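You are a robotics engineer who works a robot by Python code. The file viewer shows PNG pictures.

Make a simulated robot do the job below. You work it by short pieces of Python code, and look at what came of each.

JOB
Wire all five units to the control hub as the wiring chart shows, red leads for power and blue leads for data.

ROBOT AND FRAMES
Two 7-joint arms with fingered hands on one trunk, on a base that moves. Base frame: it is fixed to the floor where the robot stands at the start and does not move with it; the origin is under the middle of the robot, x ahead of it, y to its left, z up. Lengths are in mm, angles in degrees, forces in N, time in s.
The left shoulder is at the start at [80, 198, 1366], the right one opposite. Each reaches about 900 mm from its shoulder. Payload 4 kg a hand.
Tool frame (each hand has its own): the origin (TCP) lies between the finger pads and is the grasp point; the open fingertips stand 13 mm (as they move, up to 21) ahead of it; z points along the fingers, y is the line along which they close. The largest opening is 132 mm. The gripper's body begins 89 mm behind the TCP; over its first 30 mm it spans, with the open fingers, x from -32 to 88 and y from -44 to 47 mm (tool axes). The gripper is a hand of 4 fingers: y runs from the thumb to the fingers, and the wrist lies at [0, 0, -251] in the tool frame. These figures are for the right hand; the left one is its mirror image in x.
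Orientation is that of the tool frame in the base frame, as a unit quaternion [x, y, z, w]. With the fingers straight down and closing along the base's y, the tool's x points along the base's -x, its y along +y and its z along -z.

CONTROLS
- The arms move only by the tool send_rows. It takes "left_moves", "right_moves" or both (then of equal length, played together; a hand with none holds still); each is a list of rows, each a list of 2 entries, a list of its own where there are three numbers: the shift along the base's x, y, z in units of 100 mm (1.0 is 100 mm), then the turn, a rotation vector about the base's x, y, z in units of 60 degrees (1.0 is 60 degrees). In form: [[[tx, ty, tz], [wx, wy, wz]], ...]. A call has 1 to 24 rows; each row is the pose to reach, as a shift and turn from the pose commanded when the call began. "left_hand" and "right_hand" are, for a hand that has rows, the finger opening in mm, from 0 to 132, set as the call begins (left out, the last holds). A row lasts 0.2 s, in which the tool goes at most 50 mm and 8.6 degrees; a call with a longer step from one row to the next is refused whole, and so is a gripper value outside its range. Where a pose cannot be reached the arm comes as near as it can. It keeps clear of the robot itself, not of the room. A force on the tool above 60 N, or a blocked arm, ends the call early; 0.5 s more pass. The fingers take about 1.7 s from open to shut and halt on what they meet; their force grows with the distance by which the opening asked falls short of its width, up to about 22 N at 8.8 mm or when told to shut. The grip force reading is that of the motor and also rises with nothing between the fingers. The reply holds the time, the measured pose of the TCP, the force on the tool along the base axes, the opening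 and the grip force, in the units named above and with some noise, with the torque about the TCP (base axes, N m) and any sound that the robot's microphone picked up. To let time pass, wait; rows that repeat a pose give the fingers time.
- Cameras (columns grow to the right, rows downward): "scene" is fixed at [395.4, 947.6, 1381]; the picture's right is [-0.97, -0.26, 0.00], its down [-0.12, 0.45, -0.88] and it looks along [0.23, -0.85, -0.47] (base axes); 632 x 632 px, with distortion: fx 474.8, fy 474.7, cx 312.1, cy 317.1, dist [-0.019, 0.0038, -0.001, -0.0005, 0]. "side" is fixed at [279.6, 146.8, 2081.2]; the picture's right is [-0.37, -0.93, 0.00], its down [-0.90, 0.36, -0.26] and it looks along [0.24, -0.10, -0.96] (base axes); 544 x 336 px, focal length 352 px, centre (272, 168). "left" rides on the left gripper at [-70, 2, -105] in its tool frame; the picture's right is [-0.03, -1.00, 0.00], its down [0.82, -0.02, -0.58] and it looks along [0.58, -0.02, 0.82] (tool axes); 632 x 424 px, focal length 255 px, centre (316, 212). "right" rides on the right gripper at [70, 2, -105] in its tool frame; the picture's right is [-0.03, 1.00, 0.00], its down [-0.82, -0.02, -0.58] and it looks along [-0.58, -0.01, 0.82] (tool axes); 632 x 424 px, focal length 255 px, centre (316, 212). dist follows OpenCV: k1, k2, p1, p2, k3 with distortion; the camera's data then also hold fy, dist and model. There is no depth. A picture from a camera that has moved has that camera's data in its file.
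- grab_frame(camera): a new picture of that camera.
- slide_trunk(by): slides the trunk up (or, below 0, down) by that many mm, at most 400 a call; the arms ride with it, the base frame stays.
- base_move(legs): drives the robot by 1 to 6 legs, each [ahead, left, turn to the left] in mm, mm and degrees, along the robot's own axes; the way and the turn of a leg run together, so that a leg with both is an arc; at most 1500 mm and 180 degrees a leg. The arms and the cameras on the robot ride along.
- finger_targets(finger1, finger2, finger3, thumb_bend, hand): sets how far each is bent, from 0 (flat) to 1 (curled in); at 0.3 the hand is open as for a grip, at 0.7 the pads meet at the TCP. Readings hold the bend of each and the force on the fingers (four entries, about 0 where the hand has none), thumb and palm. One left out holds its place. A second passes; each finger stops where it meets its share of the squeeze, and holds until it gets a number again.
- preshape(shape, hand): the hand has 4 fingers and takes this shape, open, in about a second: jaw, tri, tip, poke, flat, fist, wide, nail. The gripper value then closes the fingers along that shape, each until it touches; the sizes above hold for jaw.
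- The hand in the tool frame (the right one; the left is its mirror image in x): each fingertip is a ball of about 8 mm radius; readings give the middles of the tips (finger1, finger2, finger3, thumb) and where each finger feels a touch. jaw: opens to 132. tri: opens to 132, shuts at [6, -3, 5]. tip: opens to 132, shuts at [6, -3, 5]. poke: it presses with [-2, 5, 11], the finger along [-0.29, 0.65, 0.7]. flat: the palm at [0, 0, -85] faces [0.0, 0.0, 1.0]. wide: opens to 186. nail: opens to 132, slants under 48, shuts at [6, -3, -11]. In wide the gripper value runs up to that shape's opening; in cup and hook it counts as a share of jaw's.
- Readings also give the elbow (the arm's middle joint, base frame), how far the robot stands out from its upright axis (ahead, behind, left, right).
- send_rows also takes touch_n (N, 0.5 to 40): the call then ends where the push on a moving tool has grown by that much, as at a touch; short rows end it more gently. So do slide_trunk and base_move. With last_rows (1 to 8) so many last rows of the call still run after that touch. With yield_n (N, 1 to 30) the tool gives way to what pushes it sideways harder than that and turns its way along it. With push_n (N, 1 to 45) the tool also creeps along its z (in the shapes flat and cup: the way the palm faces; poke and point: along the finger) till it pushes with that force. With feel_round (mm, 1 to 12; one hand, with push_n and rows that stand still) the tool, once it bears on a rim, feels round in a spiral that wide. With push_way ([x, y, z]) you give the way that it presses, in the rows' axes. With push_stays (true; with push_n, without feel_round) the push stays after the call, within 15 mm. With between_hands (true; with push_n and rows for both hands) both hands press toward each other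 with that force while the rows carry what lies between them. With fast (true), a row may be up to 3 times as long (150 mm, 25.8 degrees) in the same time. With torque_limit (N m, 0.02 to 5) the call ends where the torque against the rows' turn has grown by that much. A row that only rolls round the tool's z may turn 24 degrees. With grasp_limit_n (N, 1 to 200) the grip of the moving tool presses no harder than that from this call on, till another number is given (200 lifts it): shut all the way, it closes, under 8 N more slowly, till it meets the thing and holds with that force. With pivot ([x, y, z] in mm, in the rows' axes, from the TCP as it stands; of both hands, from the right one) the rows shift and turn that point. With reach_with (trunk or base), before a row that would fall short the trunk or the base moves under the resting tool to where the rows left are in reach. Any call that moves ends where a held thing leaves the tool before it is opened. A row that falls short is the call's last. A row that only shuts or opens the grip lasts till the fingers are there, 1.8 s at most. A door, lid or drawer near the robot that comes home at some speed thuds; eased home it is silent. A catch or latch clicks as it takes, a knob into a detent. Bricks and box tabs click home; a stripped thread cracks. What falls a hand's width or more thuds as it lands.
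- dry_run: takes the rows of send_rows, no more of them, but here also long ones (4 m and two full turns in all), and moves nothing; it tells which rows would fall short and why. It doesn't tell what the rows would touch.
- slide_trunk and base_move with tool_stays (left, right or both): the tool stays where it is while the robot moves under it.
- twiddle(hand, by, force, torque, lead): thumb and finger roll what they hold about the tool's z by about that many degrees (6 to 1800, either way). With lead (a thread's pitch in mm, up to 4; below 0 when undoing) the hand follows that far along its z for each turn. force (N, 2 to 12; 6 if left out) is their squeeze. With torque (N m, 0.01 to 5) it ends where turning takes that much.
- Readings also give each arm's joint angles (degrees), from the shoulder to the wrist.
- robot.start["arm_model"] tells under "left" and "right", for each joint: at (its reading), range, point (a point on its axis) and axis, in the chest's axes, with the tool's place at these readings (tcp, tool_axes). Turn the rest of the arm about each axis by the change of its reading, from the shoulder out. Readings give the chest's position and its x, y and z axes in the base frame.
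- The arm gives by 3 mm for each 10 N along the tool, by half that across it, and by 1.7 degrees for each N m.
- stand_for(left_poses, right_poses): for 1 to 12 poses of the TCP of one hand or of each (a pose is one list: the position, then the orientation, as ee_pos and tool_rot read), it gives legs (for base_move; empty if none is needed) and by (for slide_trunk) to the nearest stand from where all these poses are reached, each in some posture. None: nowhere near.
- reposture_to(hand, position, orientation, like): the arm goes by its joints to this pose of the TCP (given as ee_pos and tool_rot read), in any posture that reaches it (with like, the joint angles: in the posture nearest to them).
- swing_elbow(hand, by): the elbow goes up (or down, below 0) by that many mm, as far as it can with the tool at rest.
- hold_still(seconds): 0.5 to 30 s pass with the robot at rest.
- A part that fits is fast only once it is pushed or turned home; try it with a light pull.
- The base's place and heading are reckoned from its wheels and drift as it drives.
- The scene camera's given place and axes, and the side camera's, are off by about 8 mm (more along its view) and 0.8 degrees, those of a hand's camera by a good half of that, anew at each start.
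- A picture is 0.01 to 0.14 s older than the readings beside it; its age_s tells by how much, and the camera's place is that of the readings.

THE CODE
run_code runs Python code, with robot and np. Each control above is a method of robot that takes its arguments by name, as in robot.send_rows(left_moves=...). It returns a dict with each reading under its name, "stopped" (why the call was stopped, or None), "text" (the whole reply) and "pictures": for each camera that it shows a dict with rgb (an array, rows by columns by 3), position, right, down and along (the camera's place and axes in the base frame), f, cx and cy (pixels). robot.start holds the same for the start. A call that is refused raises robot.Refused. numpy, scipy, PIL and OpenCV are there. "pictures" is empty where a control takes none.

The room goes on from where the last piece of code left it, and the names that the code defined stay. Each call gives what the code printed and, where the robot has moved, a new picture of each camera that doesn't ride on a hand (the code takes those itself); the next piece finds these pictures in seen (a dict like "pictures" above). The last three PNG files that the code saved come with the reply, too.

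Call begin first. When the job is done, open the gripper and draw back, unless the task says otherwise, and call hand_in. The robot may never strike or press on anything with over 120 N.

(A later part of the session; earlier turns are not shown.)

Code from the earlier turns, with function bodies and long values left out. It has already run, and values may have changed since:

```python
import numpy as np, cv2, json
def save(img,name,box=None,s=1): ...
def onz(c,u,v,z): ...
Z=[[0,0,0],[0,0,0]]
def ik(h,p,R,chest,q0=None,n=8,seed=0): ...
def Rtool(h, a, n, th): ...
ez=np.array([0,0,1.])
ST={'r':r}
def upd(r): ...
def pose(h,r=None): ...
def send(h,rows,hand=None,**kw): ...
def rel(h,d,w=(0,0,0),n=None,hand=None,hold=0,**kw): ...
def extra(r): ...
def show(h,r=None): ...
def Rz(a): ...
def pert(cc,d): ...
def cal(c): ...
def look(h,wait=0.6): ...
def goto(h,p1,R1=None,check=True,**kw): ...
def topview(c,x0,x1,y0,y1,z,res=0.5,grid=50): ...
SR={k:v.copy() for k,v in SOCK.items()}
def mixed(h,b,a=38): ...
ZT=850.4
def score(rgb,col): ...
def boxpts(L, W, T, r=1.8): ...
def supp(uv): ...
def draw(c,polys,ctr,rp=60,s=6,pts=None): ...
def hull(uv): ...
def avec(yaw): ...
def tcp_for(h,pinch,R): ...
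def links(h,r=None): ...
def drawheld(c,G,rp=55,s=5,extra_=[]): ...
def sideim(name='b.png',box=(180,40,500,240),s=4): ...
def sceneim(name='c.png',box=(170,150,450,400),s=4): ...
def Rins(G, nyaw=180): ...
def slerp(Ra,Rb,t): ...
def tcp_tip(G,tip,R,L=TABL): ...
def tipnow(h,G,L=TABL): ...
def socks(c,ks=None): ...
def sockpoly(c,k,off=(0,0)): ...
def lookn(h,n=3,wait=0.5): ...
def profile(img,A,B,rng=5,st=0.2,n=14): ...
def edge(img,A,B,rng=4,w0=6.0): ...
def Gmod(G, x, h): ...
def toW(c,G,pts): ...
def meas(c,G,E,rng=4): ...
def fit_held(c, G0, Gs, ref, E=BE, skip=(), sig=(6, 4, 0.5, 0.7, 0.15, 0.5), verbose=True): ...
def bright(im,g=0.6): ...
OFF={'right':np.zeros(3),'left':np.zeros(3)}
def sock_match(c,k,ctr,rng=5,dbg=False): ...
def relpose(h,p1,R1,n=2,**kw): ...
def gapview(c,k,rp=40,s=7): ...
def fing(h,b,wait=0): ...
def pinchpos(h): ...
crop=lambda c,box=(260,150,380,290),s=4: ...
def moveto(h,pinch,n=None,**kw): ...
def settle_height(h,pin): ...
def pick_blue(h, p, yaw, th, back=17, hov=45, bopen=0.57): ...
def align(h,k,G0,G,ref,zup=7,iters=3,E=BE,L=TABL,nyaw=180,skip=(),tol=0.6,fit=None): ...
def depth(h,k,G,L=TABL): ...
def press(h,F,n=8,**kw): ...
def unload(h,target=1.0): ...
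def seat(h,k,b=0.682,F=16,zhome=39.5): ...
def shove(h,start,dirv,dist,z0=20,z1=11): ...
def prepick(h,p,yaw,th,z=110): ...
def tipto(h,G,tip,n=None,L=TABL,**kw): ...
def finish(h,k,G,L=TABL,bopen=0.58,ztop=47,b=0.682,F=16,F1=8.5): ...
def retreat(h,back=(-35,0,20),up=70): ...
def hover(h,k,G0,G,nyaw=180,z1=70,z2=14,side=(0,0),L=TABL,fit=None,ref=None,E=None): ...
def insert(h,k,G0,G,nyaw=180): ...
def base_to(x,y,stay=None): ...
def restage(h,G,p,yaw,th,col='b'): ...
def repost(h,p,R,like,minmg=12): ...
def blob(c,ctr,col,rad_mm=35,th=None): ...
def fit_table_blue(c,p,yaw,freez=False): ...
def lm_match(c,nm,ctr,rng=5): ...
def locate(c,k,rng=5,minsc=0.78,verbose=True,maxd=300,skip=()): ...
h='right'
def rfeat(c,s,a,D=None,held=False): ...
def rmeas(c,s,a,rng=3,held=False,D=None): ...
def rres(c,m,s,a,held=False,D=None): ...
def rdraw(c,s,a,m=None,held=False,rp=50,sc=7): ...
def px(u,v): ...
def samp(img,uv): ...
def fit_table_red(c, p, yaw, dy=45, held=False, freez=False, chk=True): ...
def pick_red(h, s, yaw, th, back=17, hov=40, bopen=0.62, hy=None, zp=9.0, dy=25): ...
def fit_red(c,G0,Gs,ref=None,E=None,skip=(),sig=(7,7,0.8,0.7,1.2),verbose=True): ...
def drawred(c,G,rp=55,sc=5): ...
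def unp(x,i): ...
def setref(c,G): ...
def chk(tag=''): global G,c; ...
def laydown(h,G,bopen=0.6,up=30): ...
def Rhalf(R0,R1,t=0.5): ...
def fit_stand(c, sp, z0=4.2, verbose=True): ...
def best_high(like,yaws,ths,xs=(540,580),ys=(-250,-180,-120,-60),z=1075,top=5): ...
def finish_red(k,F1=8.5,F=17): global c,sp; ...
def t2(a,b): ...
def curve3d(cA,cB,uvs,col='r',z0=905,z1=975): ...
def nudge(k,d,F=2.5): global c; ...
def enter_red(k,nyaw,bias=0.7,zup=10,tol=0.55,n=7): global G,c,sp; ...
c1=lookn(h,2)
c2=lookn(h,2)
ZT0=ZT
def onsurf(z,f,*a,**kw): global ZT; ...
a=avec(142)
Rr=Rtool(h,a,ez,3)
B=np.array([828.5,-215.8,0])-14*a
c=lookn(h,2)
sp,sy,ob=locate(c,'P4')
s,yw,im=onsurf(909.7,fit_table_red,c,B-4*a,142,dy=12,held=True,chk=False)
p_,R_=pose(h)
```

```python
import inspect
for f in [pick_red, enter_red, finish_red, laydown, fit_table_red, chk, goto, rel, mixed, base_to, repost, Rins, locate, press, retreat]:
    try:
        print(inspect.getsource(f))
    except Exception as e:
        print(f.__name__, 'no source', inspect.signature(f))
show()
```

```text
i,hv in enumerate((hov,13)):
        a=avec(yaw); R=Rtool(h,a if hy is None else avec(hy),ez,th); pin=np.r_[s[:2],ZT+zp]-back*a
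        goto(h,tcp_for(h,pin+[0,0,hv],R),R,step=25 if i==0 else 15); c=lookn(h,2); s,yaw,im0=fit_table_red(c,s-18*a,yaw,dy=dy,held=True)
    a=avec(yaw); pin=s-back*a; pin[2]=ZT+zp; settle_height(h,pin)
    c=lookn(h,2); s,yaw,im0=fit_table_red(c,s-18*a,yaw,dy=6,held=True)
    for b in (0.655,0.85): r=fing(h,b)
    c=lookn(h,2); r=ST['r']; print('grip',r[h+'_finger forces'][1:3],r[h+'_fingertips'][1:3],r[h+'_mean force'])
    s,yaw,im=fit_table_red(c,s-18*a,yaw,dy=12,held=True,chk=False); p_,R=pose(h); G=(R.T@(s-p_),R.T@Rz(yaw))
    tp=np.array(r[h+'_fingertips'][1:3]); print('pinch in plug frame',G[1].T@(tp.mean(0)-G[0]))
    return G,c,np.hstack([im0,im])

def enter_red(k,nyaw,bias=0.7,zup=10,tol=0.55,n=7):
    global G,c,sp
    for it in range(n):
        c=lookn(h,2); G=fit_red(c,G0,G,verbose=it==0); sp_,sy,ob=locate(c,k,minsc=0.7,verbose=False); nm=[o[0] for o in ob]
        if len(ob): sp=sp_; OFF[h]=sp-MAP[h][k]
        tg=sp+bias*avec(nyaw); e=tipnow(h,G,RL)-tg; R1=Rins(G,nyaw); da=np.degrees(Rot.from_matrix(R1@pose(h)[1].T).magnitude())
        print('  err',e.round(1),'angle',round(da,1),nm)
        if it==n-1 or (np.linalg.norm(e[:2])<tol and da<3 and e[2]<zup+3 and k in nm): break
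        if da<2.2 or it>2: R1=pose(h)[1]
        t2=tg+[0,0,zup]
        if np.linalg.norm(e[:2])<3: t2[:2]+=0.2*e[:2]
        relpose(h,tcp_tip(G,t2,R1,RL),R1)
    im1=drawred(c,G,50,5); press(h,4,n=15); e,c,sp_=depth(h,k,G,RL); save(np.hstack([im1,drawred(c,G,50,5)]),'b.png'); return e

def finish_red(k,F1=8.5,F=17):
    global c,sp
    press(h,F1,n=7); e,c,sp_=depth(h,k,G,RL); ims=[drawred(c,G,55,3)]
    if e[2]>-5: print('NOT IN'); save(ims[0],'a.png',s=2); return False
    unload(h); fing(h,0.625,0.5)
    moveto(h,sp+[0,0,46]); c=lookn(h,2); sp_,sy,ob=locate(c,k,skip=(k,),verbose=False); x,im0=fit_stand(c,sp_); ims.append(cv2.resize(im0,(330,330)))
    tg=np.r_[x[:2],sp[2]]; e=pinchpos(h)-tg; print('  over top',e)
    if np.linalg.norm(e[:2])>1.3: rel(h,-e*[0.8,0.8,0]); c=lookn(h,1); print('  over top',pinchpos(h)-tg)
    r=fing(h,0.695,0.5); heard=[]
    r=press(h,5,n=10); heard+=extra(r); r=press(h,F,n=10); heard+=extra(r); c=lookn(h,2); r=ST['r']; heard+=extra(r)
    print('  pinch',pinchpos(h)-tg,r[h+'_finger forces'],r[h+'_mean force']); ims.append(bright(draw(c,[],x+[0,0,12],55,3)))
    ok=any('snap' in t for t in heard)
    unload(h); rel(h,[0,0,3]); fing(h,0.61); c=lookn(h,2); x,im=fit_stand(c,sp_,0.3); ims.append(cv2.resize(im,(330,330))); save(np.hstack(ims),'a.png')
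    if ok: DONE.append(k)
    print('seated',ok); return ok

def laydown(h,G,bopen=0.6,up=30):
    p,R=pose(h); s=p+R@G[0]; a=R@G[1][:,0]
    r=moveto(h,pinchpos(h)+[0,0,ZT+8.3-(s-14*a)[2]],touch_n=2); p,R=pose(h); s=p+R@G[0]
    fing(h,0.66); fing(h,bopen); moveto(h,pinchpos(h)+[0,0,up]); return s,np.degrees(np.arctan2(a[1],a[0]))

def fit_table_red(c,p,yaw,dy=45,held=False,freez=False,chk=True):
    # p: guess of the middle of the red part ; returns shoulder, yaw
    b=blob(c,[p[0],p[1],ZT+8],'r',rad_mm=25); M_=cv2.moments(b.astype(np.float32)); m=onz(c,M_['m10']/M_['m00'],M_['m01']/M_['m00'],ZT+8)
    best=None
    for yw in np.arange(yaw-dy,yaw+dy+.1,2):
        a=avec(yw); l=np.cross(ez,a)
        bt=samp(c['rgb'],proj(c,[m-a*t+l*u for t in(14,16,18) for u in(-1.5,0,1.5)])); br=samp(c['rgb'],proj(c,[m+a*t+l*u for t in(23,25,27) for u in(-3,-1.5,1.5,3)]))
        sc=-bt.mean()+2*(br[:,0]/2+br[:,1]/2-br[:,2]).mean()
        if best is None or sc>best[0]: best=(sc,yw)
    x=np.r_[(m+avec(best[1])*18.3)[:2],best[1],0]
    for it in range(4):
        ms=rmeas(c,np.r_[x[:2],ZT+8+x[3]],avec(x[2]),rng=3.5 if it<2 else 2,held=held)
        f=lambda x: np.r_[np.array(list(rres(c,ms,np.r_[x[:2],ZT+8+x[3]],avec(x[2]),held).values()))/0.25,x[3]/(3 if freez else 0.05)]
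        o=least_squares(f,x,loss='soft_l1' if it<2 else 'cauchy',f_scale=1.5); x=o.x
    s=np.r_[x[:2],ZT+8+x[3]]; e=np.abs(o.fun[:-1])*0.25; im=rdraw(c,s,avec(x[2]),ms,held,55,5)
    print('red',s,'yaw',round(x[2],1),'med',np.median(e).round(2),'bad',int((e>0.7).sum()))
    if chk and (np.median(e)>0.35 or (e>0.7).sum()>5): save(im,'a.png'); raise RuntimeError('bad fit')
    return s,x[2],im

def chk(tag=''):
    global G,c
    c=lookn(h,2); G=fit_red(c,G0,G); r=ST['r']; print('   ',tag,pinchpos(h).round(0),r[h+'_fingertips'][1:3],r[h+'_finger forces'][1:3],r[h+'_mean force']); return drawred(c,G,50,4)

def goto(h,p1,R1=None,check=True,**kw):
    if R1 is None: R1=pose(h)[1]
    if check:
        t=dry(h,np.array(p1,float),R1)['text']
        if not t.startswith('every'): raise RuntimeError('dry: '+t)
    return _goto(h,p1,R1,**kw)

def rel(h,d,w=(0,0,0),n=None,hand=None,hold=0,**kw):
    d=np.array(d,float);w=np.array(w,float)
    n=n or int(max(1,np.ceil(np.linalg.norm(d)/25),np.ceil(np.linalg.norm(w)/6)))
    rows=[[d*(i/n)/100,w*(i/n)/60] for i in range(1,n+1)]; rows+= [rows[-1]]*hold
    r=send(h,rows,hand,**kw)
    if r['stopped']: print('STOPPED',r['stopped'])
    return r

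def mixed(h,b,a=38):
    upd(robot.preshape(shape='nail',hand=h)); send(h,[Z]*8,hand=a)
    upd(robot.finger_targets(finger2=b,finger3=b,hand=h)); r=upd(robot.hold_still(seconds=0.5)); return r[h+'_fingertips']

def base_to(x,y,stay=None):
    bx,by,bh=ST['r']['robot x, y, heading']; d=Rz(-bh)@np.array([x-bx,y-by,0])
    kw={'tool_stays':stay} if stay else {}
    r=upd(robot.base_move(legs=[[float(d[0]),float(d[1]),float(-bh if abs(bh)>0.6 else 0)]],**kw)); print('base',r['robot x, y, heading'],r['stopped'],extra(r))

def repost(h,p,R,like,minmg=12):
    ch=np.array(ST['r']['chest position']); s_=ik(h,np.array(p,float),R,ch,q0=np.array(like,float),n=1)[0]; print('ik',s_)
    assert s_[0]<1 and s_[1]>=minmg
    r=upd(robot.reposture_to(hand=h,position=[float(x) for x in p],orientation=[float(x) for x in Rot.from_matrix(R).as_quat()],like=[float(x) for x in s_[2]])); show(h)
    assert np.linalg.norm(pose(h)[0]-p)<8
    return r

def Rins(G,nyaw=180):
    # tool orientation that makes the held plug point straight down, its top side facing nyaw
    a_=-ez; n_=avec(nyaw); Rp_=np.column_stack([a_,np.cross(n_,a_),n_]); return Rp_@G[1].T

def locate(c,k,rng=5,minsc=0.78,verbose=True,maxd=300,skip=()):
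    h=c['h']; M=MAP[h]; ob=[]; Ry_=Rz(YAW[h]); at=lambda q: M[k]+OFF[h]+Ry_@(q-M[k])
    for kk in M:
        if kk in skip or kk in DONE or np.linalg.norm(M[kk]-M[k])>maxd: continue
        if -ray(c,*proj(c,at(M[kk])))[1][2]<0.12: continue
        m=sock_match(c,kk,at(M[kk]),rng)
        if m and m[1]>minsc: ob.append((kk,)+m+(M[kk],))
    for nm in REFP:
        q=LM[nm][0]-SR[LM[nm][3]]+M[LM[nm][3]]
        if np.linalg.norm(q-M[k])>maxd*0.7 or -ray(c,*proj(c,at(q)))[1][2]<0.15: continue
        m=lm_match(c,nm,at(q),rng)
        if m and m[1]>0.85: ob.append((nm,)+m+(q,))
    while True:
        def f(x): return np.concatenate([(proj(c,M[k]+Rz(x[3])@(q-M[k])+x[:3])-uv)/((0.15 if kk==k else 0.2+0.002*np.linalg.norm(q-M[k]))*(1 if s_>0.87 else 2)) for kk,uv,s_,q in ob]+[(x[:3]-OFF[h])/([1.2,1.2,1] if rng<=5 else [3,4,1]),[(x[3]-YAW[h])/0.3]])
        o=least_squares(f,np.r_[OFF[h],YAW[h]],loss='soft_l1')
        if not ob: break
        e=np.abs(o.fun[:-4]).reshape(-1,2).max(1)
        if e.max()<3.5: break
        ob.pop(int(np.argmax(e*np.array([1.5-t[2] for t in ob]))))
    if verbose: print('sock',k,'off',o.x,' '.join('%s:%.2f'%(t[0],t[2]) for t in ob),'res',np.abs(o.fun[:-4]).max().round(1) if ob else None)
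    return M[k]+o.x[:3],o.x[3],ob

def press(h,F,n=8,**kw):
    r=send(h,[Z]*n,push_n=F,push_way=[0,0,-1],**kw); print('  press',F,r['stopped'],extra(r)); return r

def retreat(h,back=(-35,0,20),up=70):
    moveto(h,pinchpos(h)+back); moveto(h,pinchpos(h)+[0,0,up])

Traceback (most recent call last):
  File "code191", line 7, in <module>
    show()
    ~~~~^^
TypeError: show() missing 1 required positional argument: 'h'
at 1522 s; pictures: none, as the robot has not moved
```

```python
h='right'
show(h)
c=lookn(h,2)
save(bright(c['rgb']),'a.png',s=2)
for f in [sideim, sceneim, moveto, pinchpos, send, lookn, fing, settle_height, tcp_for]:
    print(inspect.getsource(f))
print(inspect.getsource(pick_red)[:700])
```

```text
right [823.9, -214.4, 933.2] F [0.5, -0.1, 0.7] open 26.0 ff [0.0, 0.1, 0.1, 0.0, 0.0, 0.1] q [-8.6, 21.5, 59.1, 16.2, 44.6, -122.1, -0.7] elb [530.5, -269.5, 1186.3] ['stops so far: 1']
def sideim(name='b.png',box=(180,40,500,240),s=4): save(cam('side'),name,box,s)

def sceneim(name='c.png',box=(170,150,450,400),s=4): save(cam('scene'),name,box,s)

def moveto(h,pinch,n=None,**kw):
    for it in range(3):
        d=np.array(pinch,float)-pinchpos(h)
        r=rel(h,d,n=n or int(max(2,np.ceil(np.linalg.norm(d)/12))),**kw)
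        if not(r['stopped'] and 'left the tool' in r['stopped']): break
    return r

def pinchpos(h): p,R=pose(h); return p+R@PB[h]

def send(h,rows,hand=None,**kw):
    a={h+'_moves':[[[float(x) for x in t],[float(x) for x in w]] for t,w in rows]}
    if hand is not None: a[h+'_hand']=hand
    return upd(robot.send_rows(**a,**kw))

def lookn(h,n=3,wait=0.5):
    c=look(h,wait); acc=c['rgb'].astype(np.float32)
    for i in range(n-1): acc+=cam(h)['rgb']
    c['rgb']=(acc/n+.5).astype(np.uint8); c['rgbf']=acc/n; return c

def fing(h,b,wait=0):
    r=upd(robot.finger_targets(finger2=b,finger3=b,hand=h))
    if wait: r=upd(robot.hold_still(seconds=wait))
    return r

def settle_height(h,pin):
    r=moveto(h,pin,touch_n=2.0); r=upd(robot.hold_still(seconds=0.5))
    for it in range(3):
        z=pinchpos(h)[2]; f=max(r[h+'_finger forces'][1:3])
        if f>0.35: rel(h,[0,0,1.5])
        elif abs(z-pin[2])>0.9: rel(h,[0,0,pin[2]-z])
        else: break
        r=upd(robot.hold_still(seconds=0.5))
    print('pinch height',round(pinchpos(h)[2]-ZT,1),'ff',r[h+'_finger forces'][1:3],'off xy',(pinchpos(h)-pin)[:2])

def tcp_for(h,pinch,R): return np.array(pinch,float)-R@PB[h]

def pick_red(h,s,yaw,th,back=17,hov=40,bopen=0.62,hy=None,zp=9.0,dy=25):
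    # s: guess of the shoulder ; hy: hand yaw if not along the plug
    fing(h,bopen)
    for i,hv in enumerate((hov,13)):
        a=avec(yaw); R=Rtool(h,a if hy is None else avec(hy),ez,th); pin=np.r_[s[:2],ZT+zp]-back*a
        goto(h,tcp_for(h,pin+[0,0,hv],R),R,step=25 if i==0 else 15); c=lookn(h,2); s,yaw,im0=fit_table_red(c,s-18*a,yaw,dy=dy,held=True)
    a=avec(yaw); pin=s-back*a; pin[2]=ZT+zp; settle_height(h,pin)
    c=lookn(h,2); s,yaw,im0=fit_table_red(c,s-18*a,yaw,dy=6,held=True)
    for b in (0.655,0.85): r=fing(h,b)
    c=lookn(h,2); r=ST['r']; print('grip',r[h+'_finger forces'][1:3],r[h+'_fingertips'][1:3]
at 1522 s; pictures: scene, side, a.png
```

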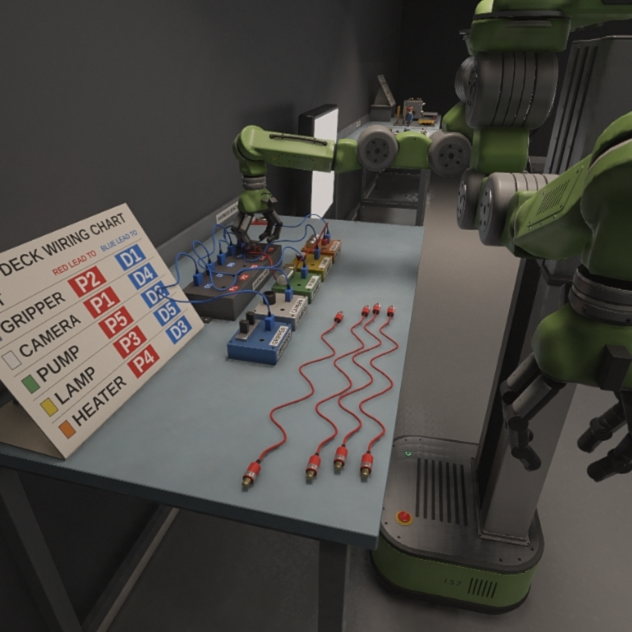

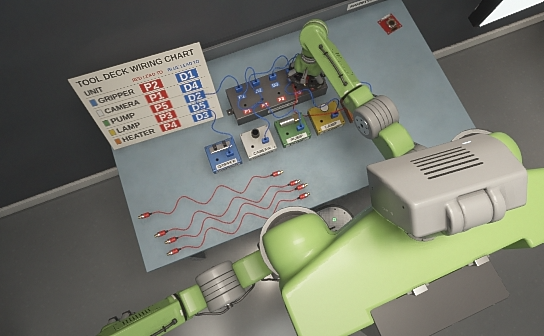

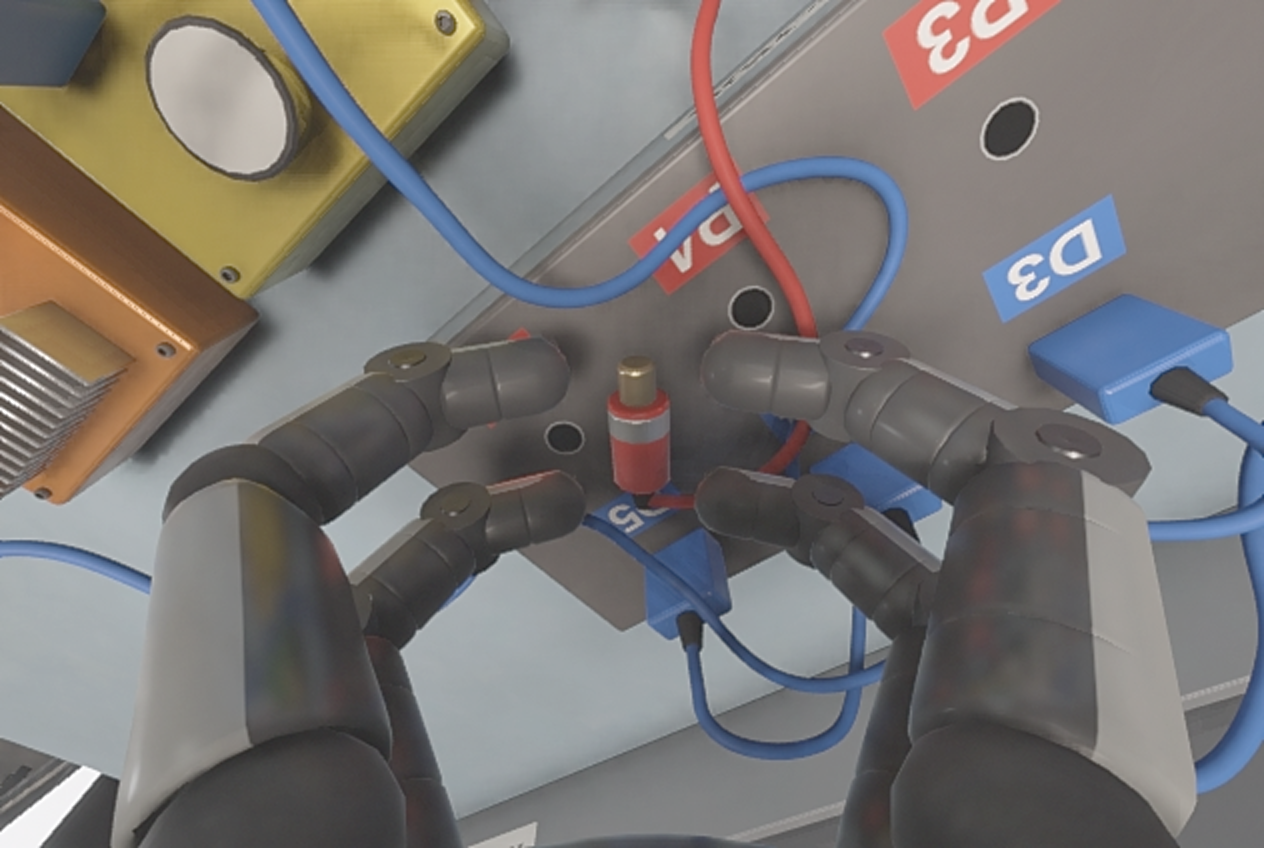

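```python
r=rel(h,[0,0,-14],n=3,touch_n=2); show(h)
c=lookn(h,2); i1=bright(c['rgb'])[100:330,200:440]
r=rel(h,[0,0,-14],n=7,touch_n=2); show(h)
c=lookn(h,2); r=ST['r']; print(r[h+'_fingertips'],r[h+'_finger forces'])
save(np.hstack([i1,bright(c['rgb'])[100:330,200:440]]),'a.png',s=3)
```

```text
right [826.1, -214.5, 919.6] F [0.7, -0.4, -0.2] open 26.0 ff [0.0, 0.0, 0.0, 0.1, 0.0, 0.0] q [-8.6, 21.8, 56.6, 16.8, 43.2, -119.7, -2.2] elb [527.3, -271.5, 1179.0] ['stops so far: 1']
STOPPED stopped in row 7 (right hand): the force on the tool changed by as much as was asked; the commanded pose now lies on the row's line, as far along as the tool got
right [826.1, -213.7, 909.2] F [0.2, 0.1, 0.7] open 26.0 ff [0.1, 0.0, 0.1, 0.0, 0.0, 0.0] q [-8.6, 22.0, 54.9, 17.2, 42.2, -117.9, -3.3] elb [529.4, -269.2, 1175.3] ['stops so far: 1', "stopped in row 7 (right hand): the force on the tool changed by as much as was asked; the commanded pose now lies on the row's line, as far along as the tool got"]
[[17.5, 21.0, -11.4], [-17.6, 21.5, -10.8], [-18.1, -20.6, -11.5], [18.2, -22.2, -10.9]] [0.1, 0.1, 0.7, 0.0, 0.1, 0.0]
at 1527 s; pictures: scene, side, a.png
```

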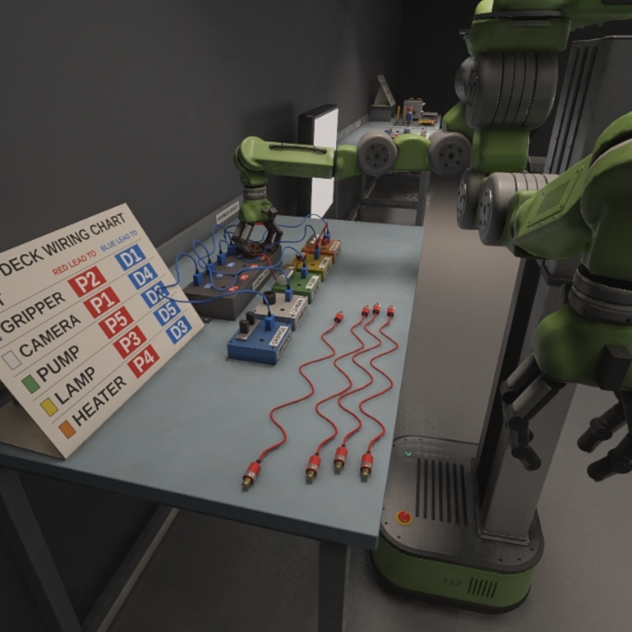

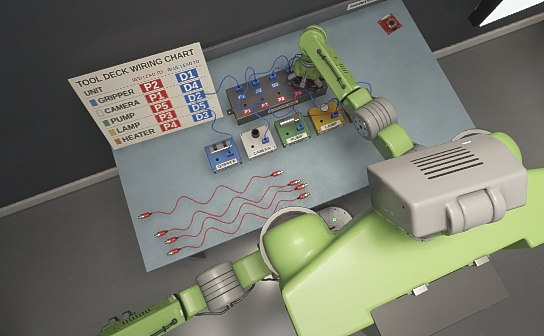

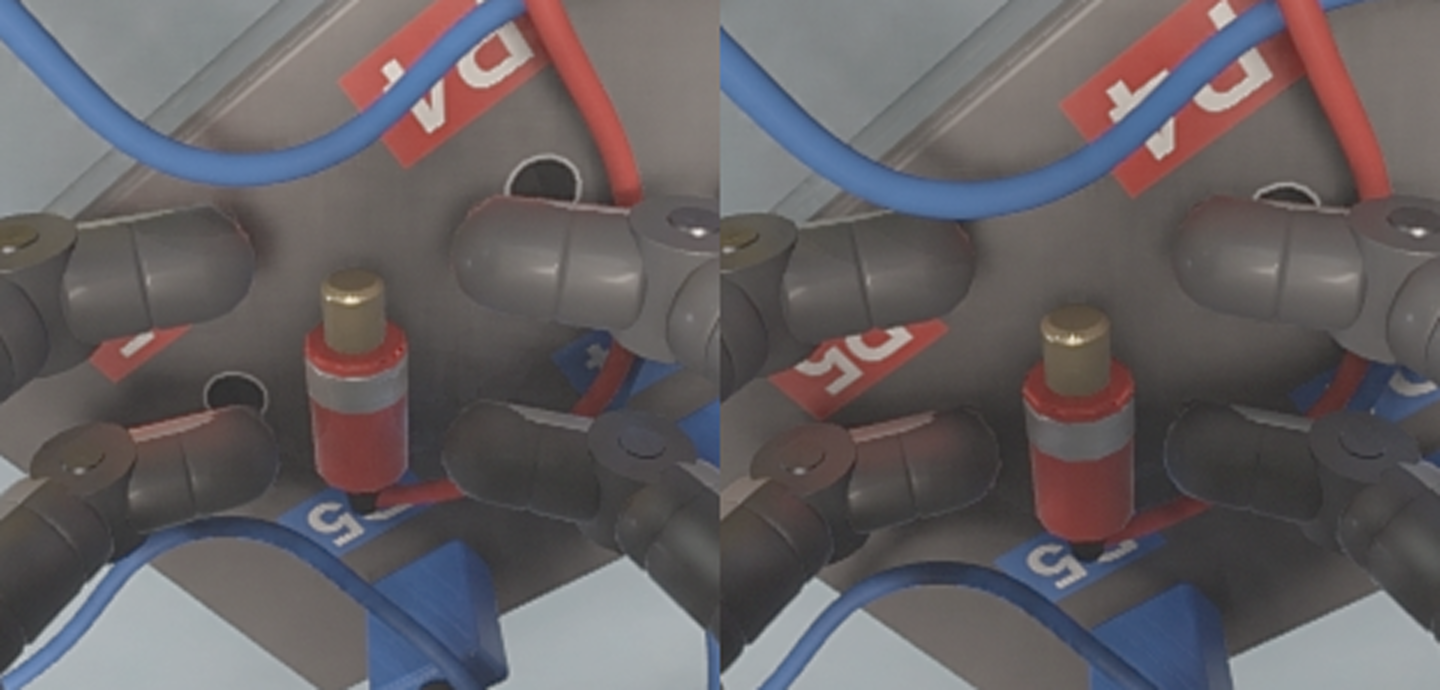

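```python
r=send(h,[Z]*4,push_n=2.5); print(r['stopped'],extra(r)); show(h)
r=send(h,[Z]*10,hand=0,push_n=2.5,grasp_limit_n=8); print(r['stopped'],extra(r)); show(h)
c=lookn(h,2); r=ST['r']; print(r[h+'_fingertips'],r[h+'_finger forces'])
save(bright(c['rgb'])[100:330,200:440],'a.png',s=3)
```

```text
None ['stops so far: 1']
right [824.6, -213.0, 908.6] F [-1.4, 0.3, 2.2] open 26.7 ff [0.0, 1.2, 0.1, 0.0, 0.0, 0.0] q [-8.6, 21.8, 54.9, 17.4, 42.0, -117.8, -3.4] elb [528.1, -273.1, 1174.4] ['stops so far: 1']
None ['stops so far: 1']
right [824.9, -214.5, 907.4] F [-0.2, -0.6, 1.4] open 0.9 ff [0.0, 5.4, 5.8, 0.0, 0.1, 0.0] q [-8.6, 21.9, 54.8, 17.2, 42.1, -117.7, -3.4] elb [531.5, -270.1, 1176.9] ['stops so far: 1']
[[17.7, 5.8, -8.4], [-17.8, 13.3, -11.8], [-17.3, -14.4, -12.0], [18.7, -5.9, -10.1]] [0.1, 5.5, 5.9, 0.0, 0.0, 0.1]
at 1532 s; pictures: scene, side, a.png
```

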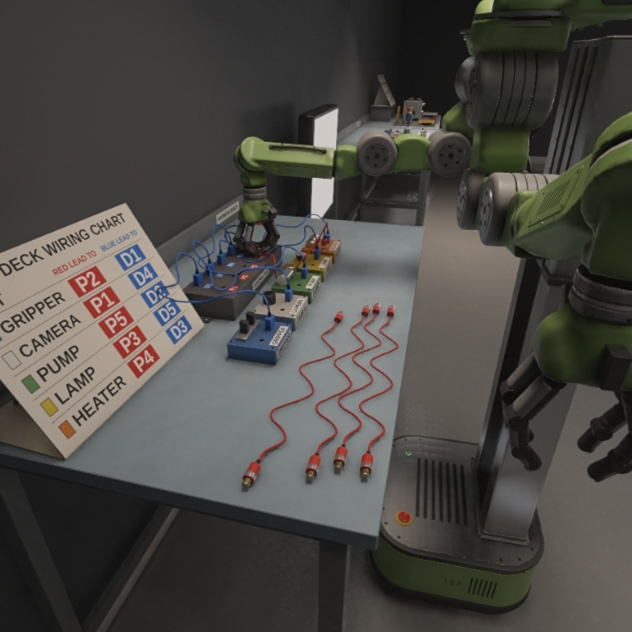

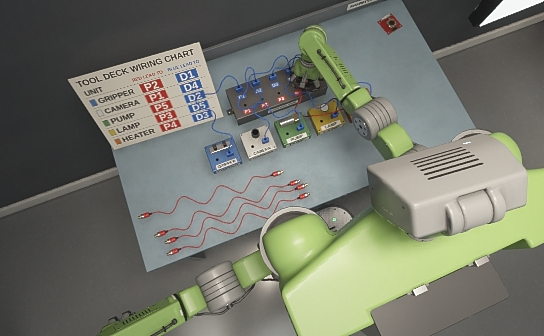

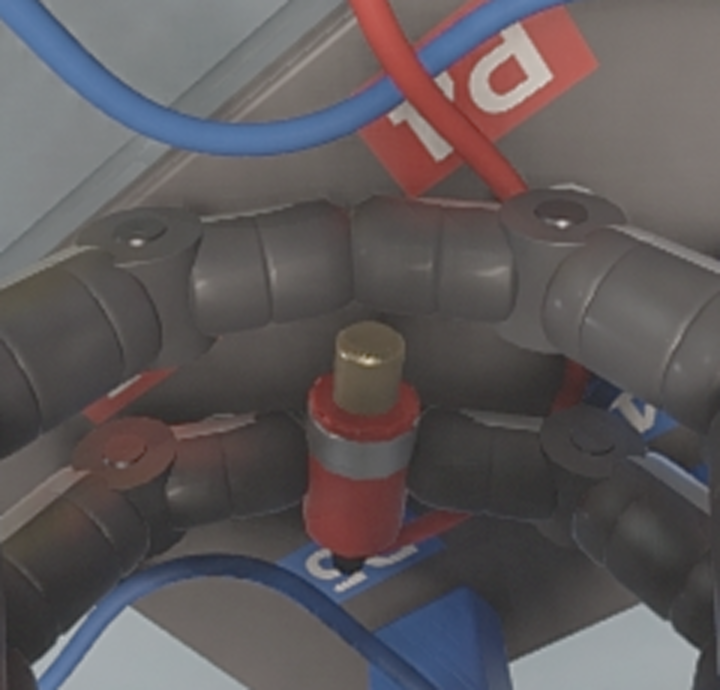

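```python
r=rel(h,[0,0,24],n=4); show(h)
c=lookn(h,2); r=ST['r']; print(r[h+'_fingertips'],r[h+'_finger forces'])
save(bright(c['rgb']),'a.png',s=2); sceneim('c.png',(190,170,370,340),5)
```

```text
right [825.2, -214.0, 930.8] F [-0.7, 0.1, -1.2] open 0.8 ff [0.1, 5.6, 5.8, 0.0, 0.0, 0.0] q [-8.6, 21.5, 58.9, 16.0, 44.1, -121.3, -1.3] elb [526.5, -271.5, 1186.7] ['stops so far: 1']
[[17.7, 5.8, -8.4], [-17.8, 13.3, -11.8], [-17.3, -14.4, -12.0], [18.7, -5.9, -10.1]] [0.0, 5.7, 5.7, 0.1, 0.0, 0.0]
at 1533 s; pictures: scene, side, a.png, c.png
```

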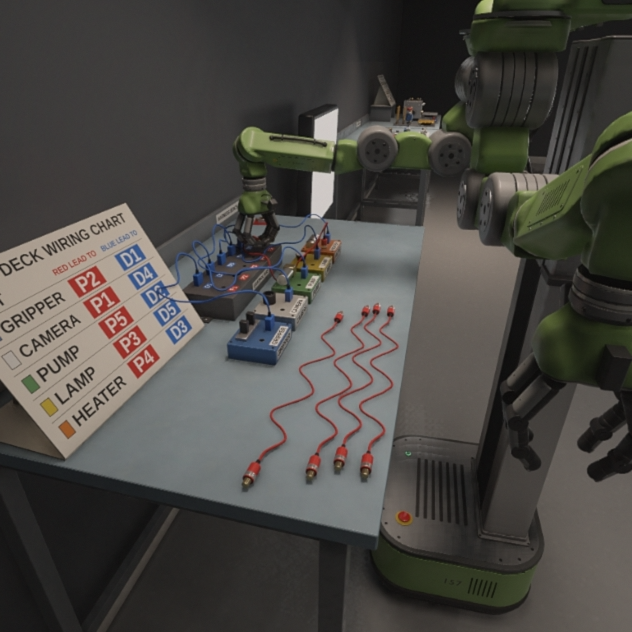

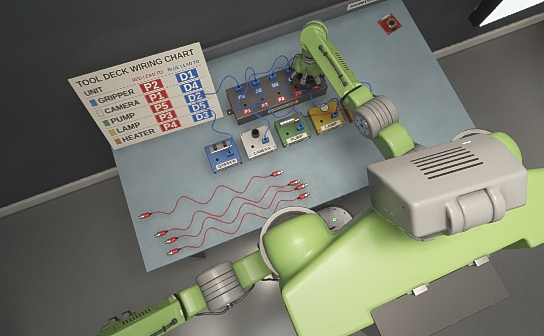

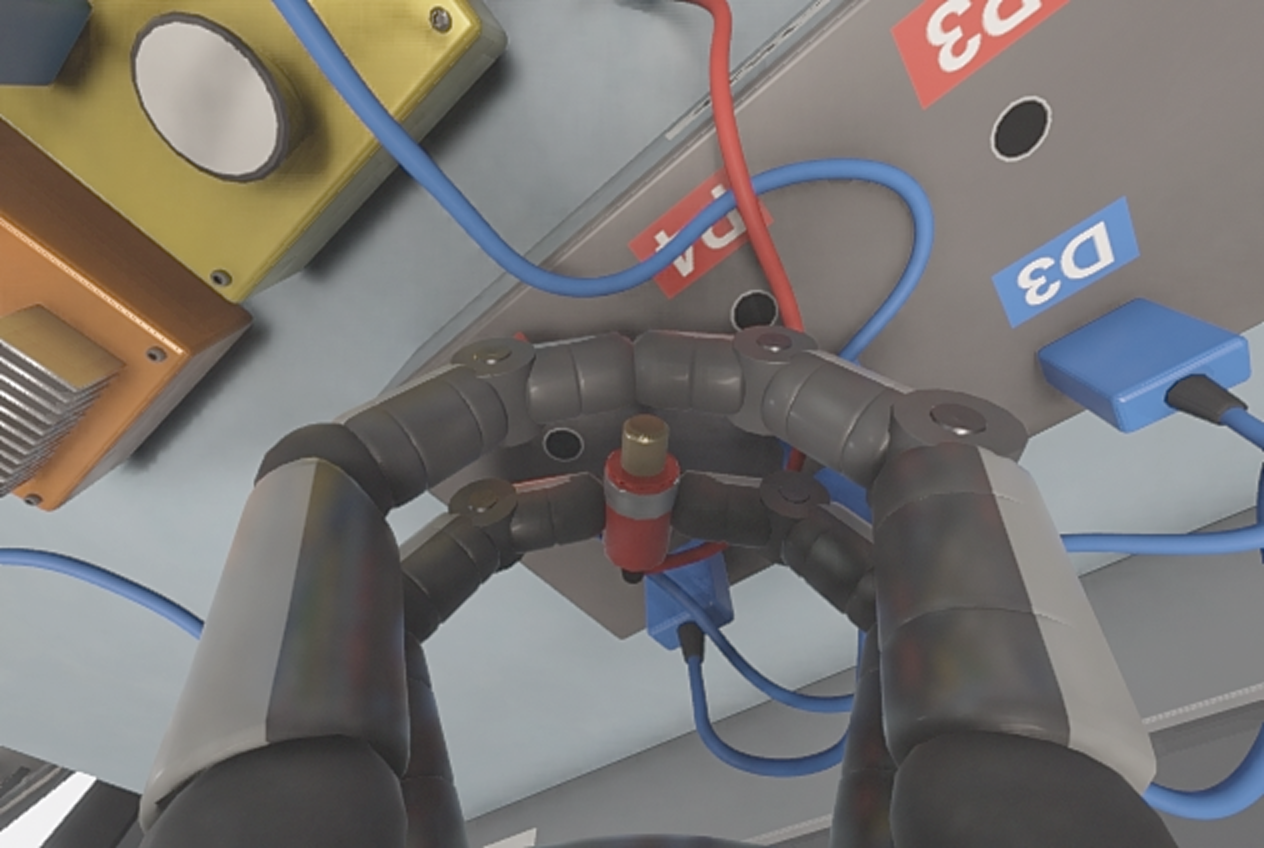

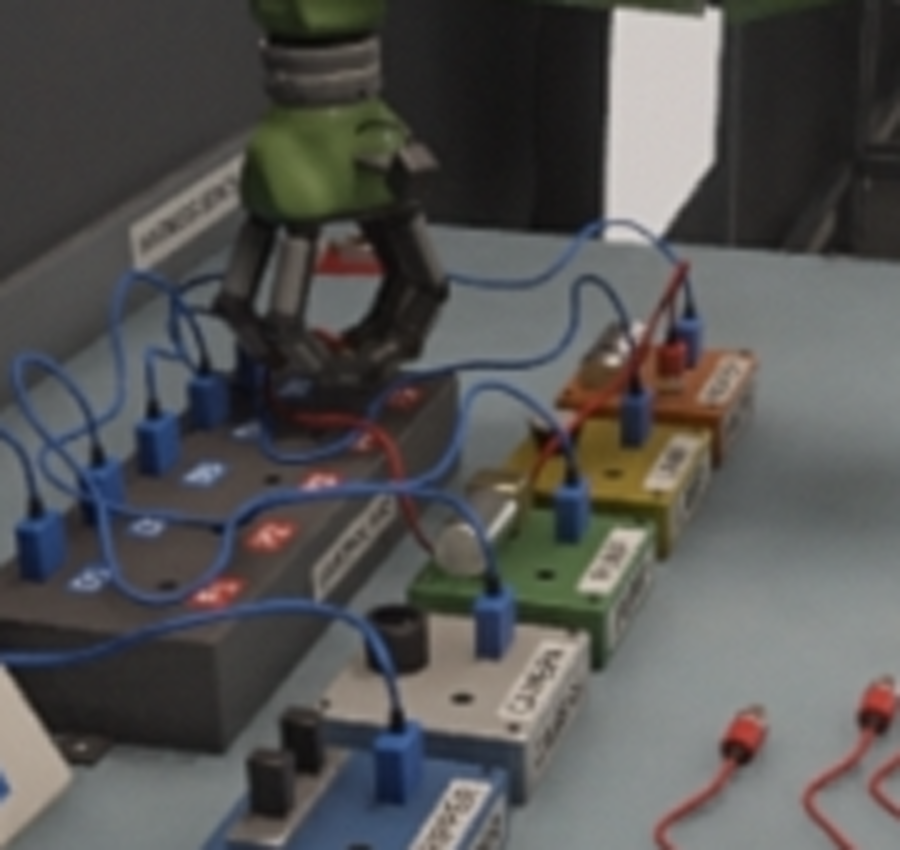

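```python
print([ (j['at'],j['range']) for j in robot.start['arm_model']['right']['joints']] if 'joints' in robot.start['arm_model']['right'] else robot.start['arm_model']['right'])
ch=np.array(ST['r']['chest position']); q0=np.array(ST['r']['right_joint angles'] if 'right_joint angles' in ST['r'] else [-8.6,21.5,58.9,16,44.1,-121.3,-1.3]); print(ch,[k for k in ST['r'] if 'joint' in k])
for bx in (215,130,55):
  for p,yw in [((760,-195,985),165),((620,-200,960),180),((600,-200,900),200),((560,-250,850),240),((550,-300,850),260),((530,-145,850),100)]:
    s_=ik(h,np.array(p,float),Rtool(h,avec(yw),ez,3),ch+[bx-215,0,0],q0=q0,n=1)[0]; print(bx,p,yw,s_)
```

```text
{'at': [-7.76, -52.36, 83.58, 84.65, 112.79, 156.27, 30.55], 'range': [[-107.0, 107.0], [-66.0, 124.0], [-26.0, 95.0], [2.0, 147.0], [-164.0, 164.0], [-164.0, 164.0], [-172.0, 172.0]], 'point': [[78.8, -197.5, 100.3], [78.9, -197.5, 0.2], [-52.8, -215.4, -102.5], [64.1, -199.5, -227.3], [166.7, -185.5, -217.0], [351.6, -160.3, -126.3], [351.7, -160.3, -196.3]], 'axis': [[0.0008, -0.0001, -1.0], [0.1351, -0.9908, 0.0002], [0.1351, -0.9908, 0.0002], [0.1351, -0.9908, 0.0002], [0.8911, 0.1216, 0.4372], [0.7463, 0.4402, -0.4994], [0.001, 0.0001, -1.0]], 'slides': [False, False, False, False, False, False, False], 'tcp': [351.8, -160.3, -377.6], 'tool_axes': [[-1.0, 0.0001, -0.001], [0.0001, 1.0, 0.0001], [0.001, 0.0001, -1.0]]}
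[ 219.4 -106.8 1333.3] ['left_joint angles', 'right_joint angles']
215 (760, -195, 985) 165 (np.float64(0.0), 16, array([ -13.,    4.,   79.,   24.,   57., -142.,   -7.]))
215 (620, -200, 960) 180 (np.float64(0.0), 6, array([ -17.,  -36.,   88.,   61.,   69., -158.,   -4.]))
215 (600, -200, 900) 200 (np.float64(0.0), 16, array([ -19.,  -39.,   79.,   67.,   55., -142.,  -36.]))
215 (560, -250, 850) 240 (np.float64(0.0), 22, array([ -14.,  -44.,   62.,   85.,   47., -134.,  -87.]))
215 (550, -300, 850) 260 (np.float64(0.0), 23, array([  -4.,  -43.,   54.,   95.,   48., -135., -116.]))
215 (530, -145, 850) 100 (np.float64(0.0), 24, array([ -32.,  -42.,   58.,   88.,   50., -131.,   70.]))
130 (760, -195, 985) 165 (np.float64(0.0), 21, array([ -11.,   33.,   47.,   23.,   51., -135.,  -14.]))
130 (620, -200, 960) 180 (np.float64(0.0), 12, array([ -14.,  -13.,   83.,   39.,   60., -146.,  -17.]))
130 (600, -200, 900) 200 (np.float64(0.0), 18, array([ -15.,  -19.,   77.,   44.,   50., -134.,  -45.]))
130 (560, -250, 850) 240 (np.float64(0.0), 22, array([ -11.,  -31.,   73.,   57.,   42., -126.,  -95.]))
130 (550, -300, 850) 260 (np.float64(0.0), 25, array([  -3.,  -34.,   70.,   65.,   42., -127., -123.]))
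130 (530, -145, 850) 100 (np.float64(0.0), 24, array([ -25.,  -32.,   71.,   61.,   46., -123.,   58.]))
55 (760, -195, 985) 165 (np.float64(2.8), 14, array([  -9.,   81.,  -12.,   19.,   37., -110.,  -30.]))
55 (620, -200, 960) 180 (np.float64(0.0), 21, array([ -12.,   10.,   70.,   23.,   51., -135.,  -27.]))
55 (600, -200, 900) 200 (np.float64(0.0), 26, array([ -13.,    3.,   67.,   28.,   44., -126.,  -53.]))
55 (560, -250, 850) 240 (np.float64(0.0), 24, array([  -9.,  -12.,   71.,   36.,   38., -119., -101.]))
55 (550, -300, 850) 260 (np.float64(0.0), 26, array([  -2.,  -17.,   69.,   45.,   38., -121., -127.]))
55 (530, -145, 850) 100 (np.float64(0.0), 24, array([ -20.,  -16.,   71.,   41.,   42., -117.,   50.]))
at 1533 s; pictures: none, as the robot has not moved
```

```python
def st(tag=''):
    r=ST['r']; print(tag,pose(h)[0].round(0),'ff',r[h+'_finger forces'][:4],'F',r[h+'_force'] if h+'_force' in r else None,r['stopped'])
print([k for k in ST['r'] if k.startswith('right')])
r=goto(h,[815,-205,975],Rtool(h,avec(160),ez,3),step=12,touch_n=3); st()
c=lookn(h,2); i1=bright(c['rgb'])
r=goto(h,[770,-195,985],Rtool(h,avec(185),ez,3),step=12,touch_n=3); st()
c=lookn(h,2); save(np.vstack([i1,bright(c['rgb'])]),'a.png',s=1.5); sceneim('c.png',(190,170,370,340),5)
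```

```text
['right_ee_pos', 'right_tool_rot', 'right_wrist_force', 'right_mean force', 'right_wrist_torque', 'right_opening', 'right_gripper_force', 'right_shape', 'right_bend', 'right_finger forces', 'right_fingertips', 'right_touch', 'right_joint angles', 'right_elbow']
 [ 814. -204.  974.] ff [0.0, 5.7, 5.7, 0.0] F None None
 [ 770. -196.  988.] ff [0.0, 5.7, 5.8, 0.0] F None None
at 1539 s; pictures: scene, side, a.png, c.png
```

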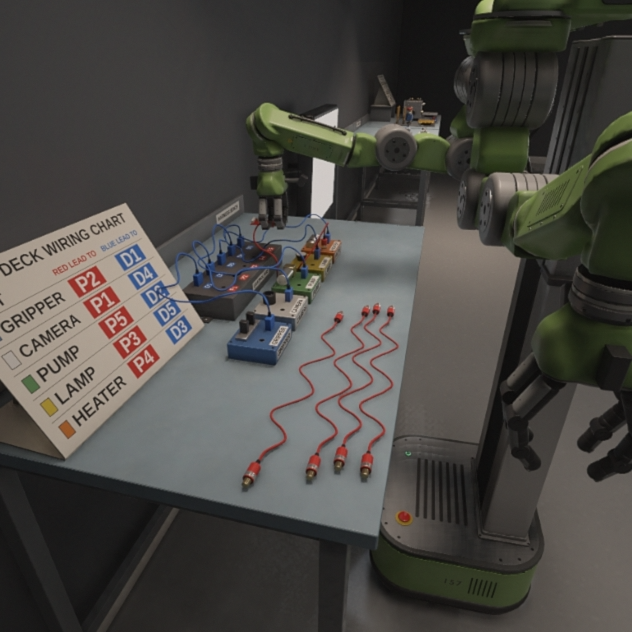

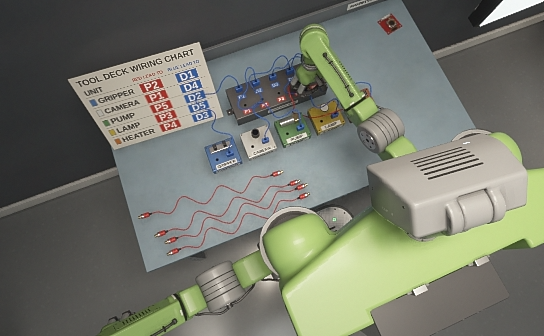

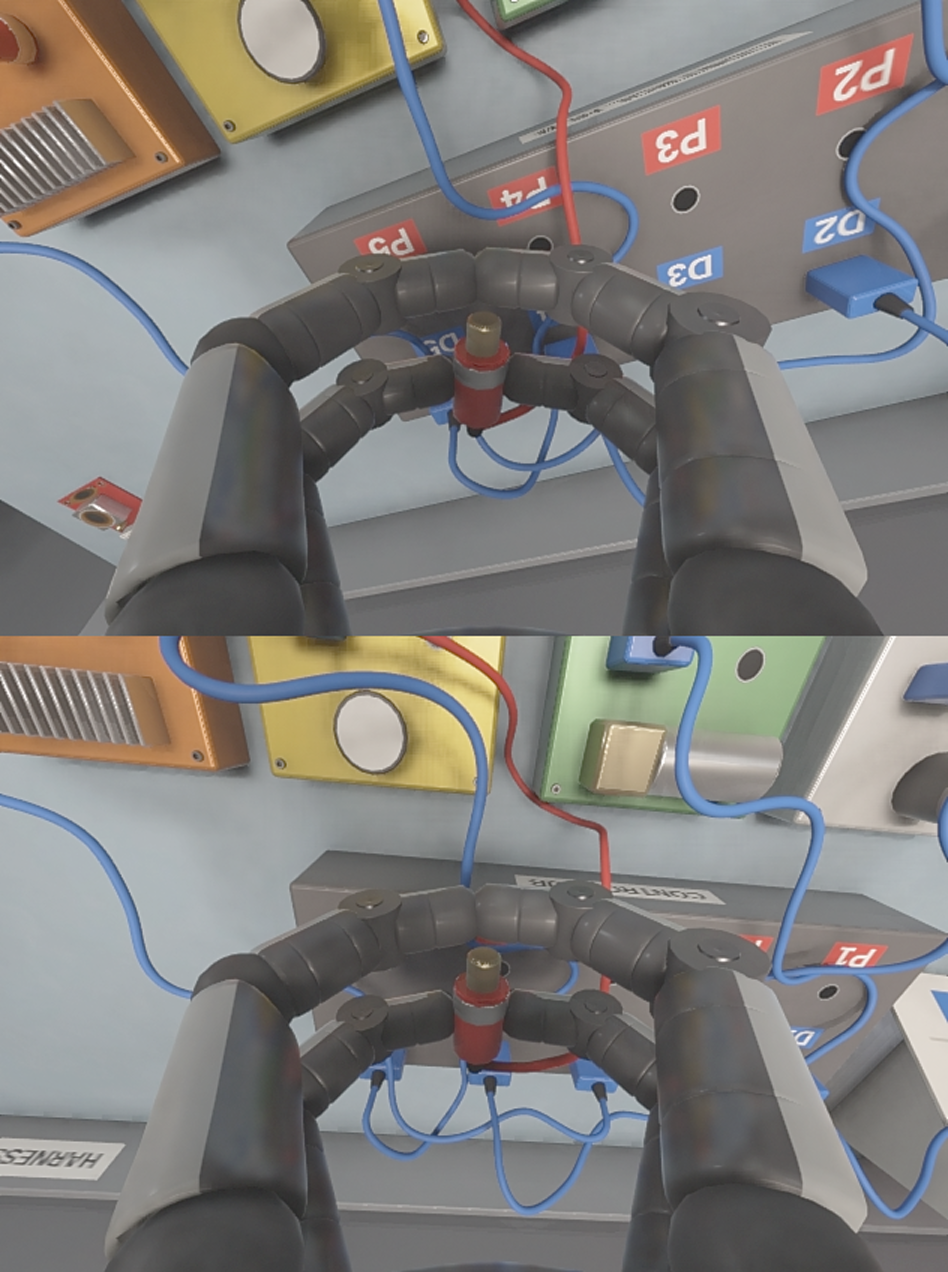

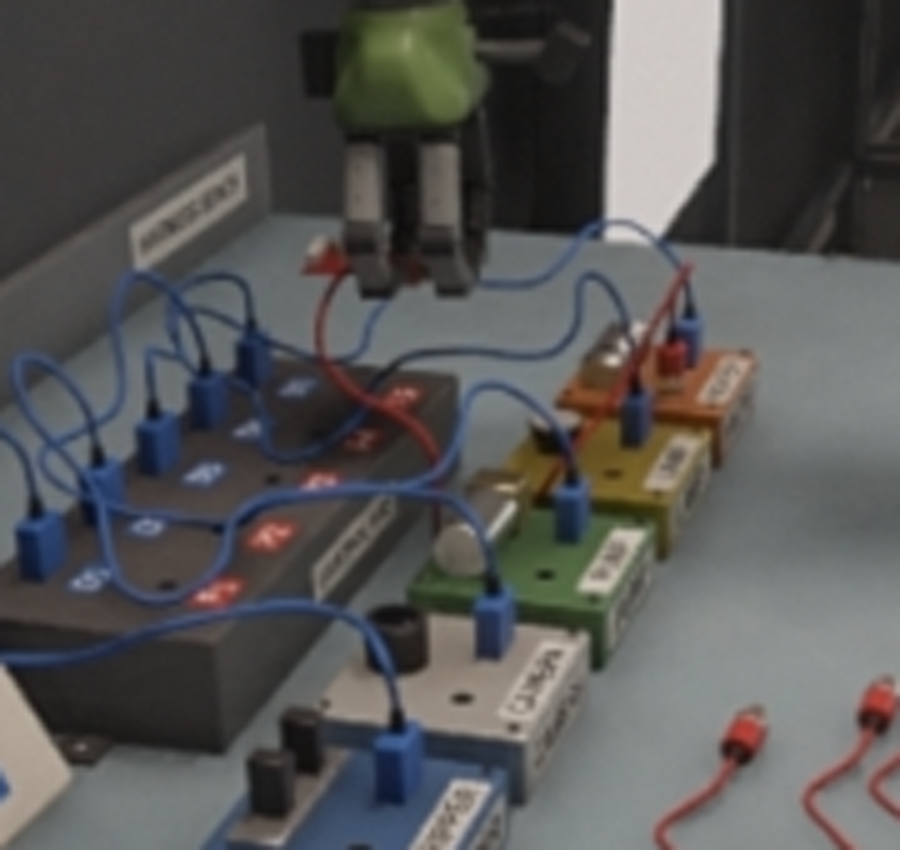

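```python
base_to(130,-111); st()
c=lookn(h,2); i1=bright(c['rgb'])
r=goto(h,[625,-205,965],Rtool(h,avec(200),ez,3),step=12,touch_n=3); st()
c=lookn(h,2); save(np.vstack([i1,bright(c['rgb'])]),'a.png',s=1.5); sceneim('c.png',(220,170,400,340),5); sideim()
```

```text
base [133.0, -108.3, -0.2] None ['stops so far: 1']
 [ 680. -196.  988.] ff [0.0, 5.7, 5.8, 0.0] F None None
 [ 627. -205.  964.] ff [0.0, 5.7, 5.8, 0.0] F None None
at 1545 s; pictures: scene, side, a.png, c.png, b.png
```

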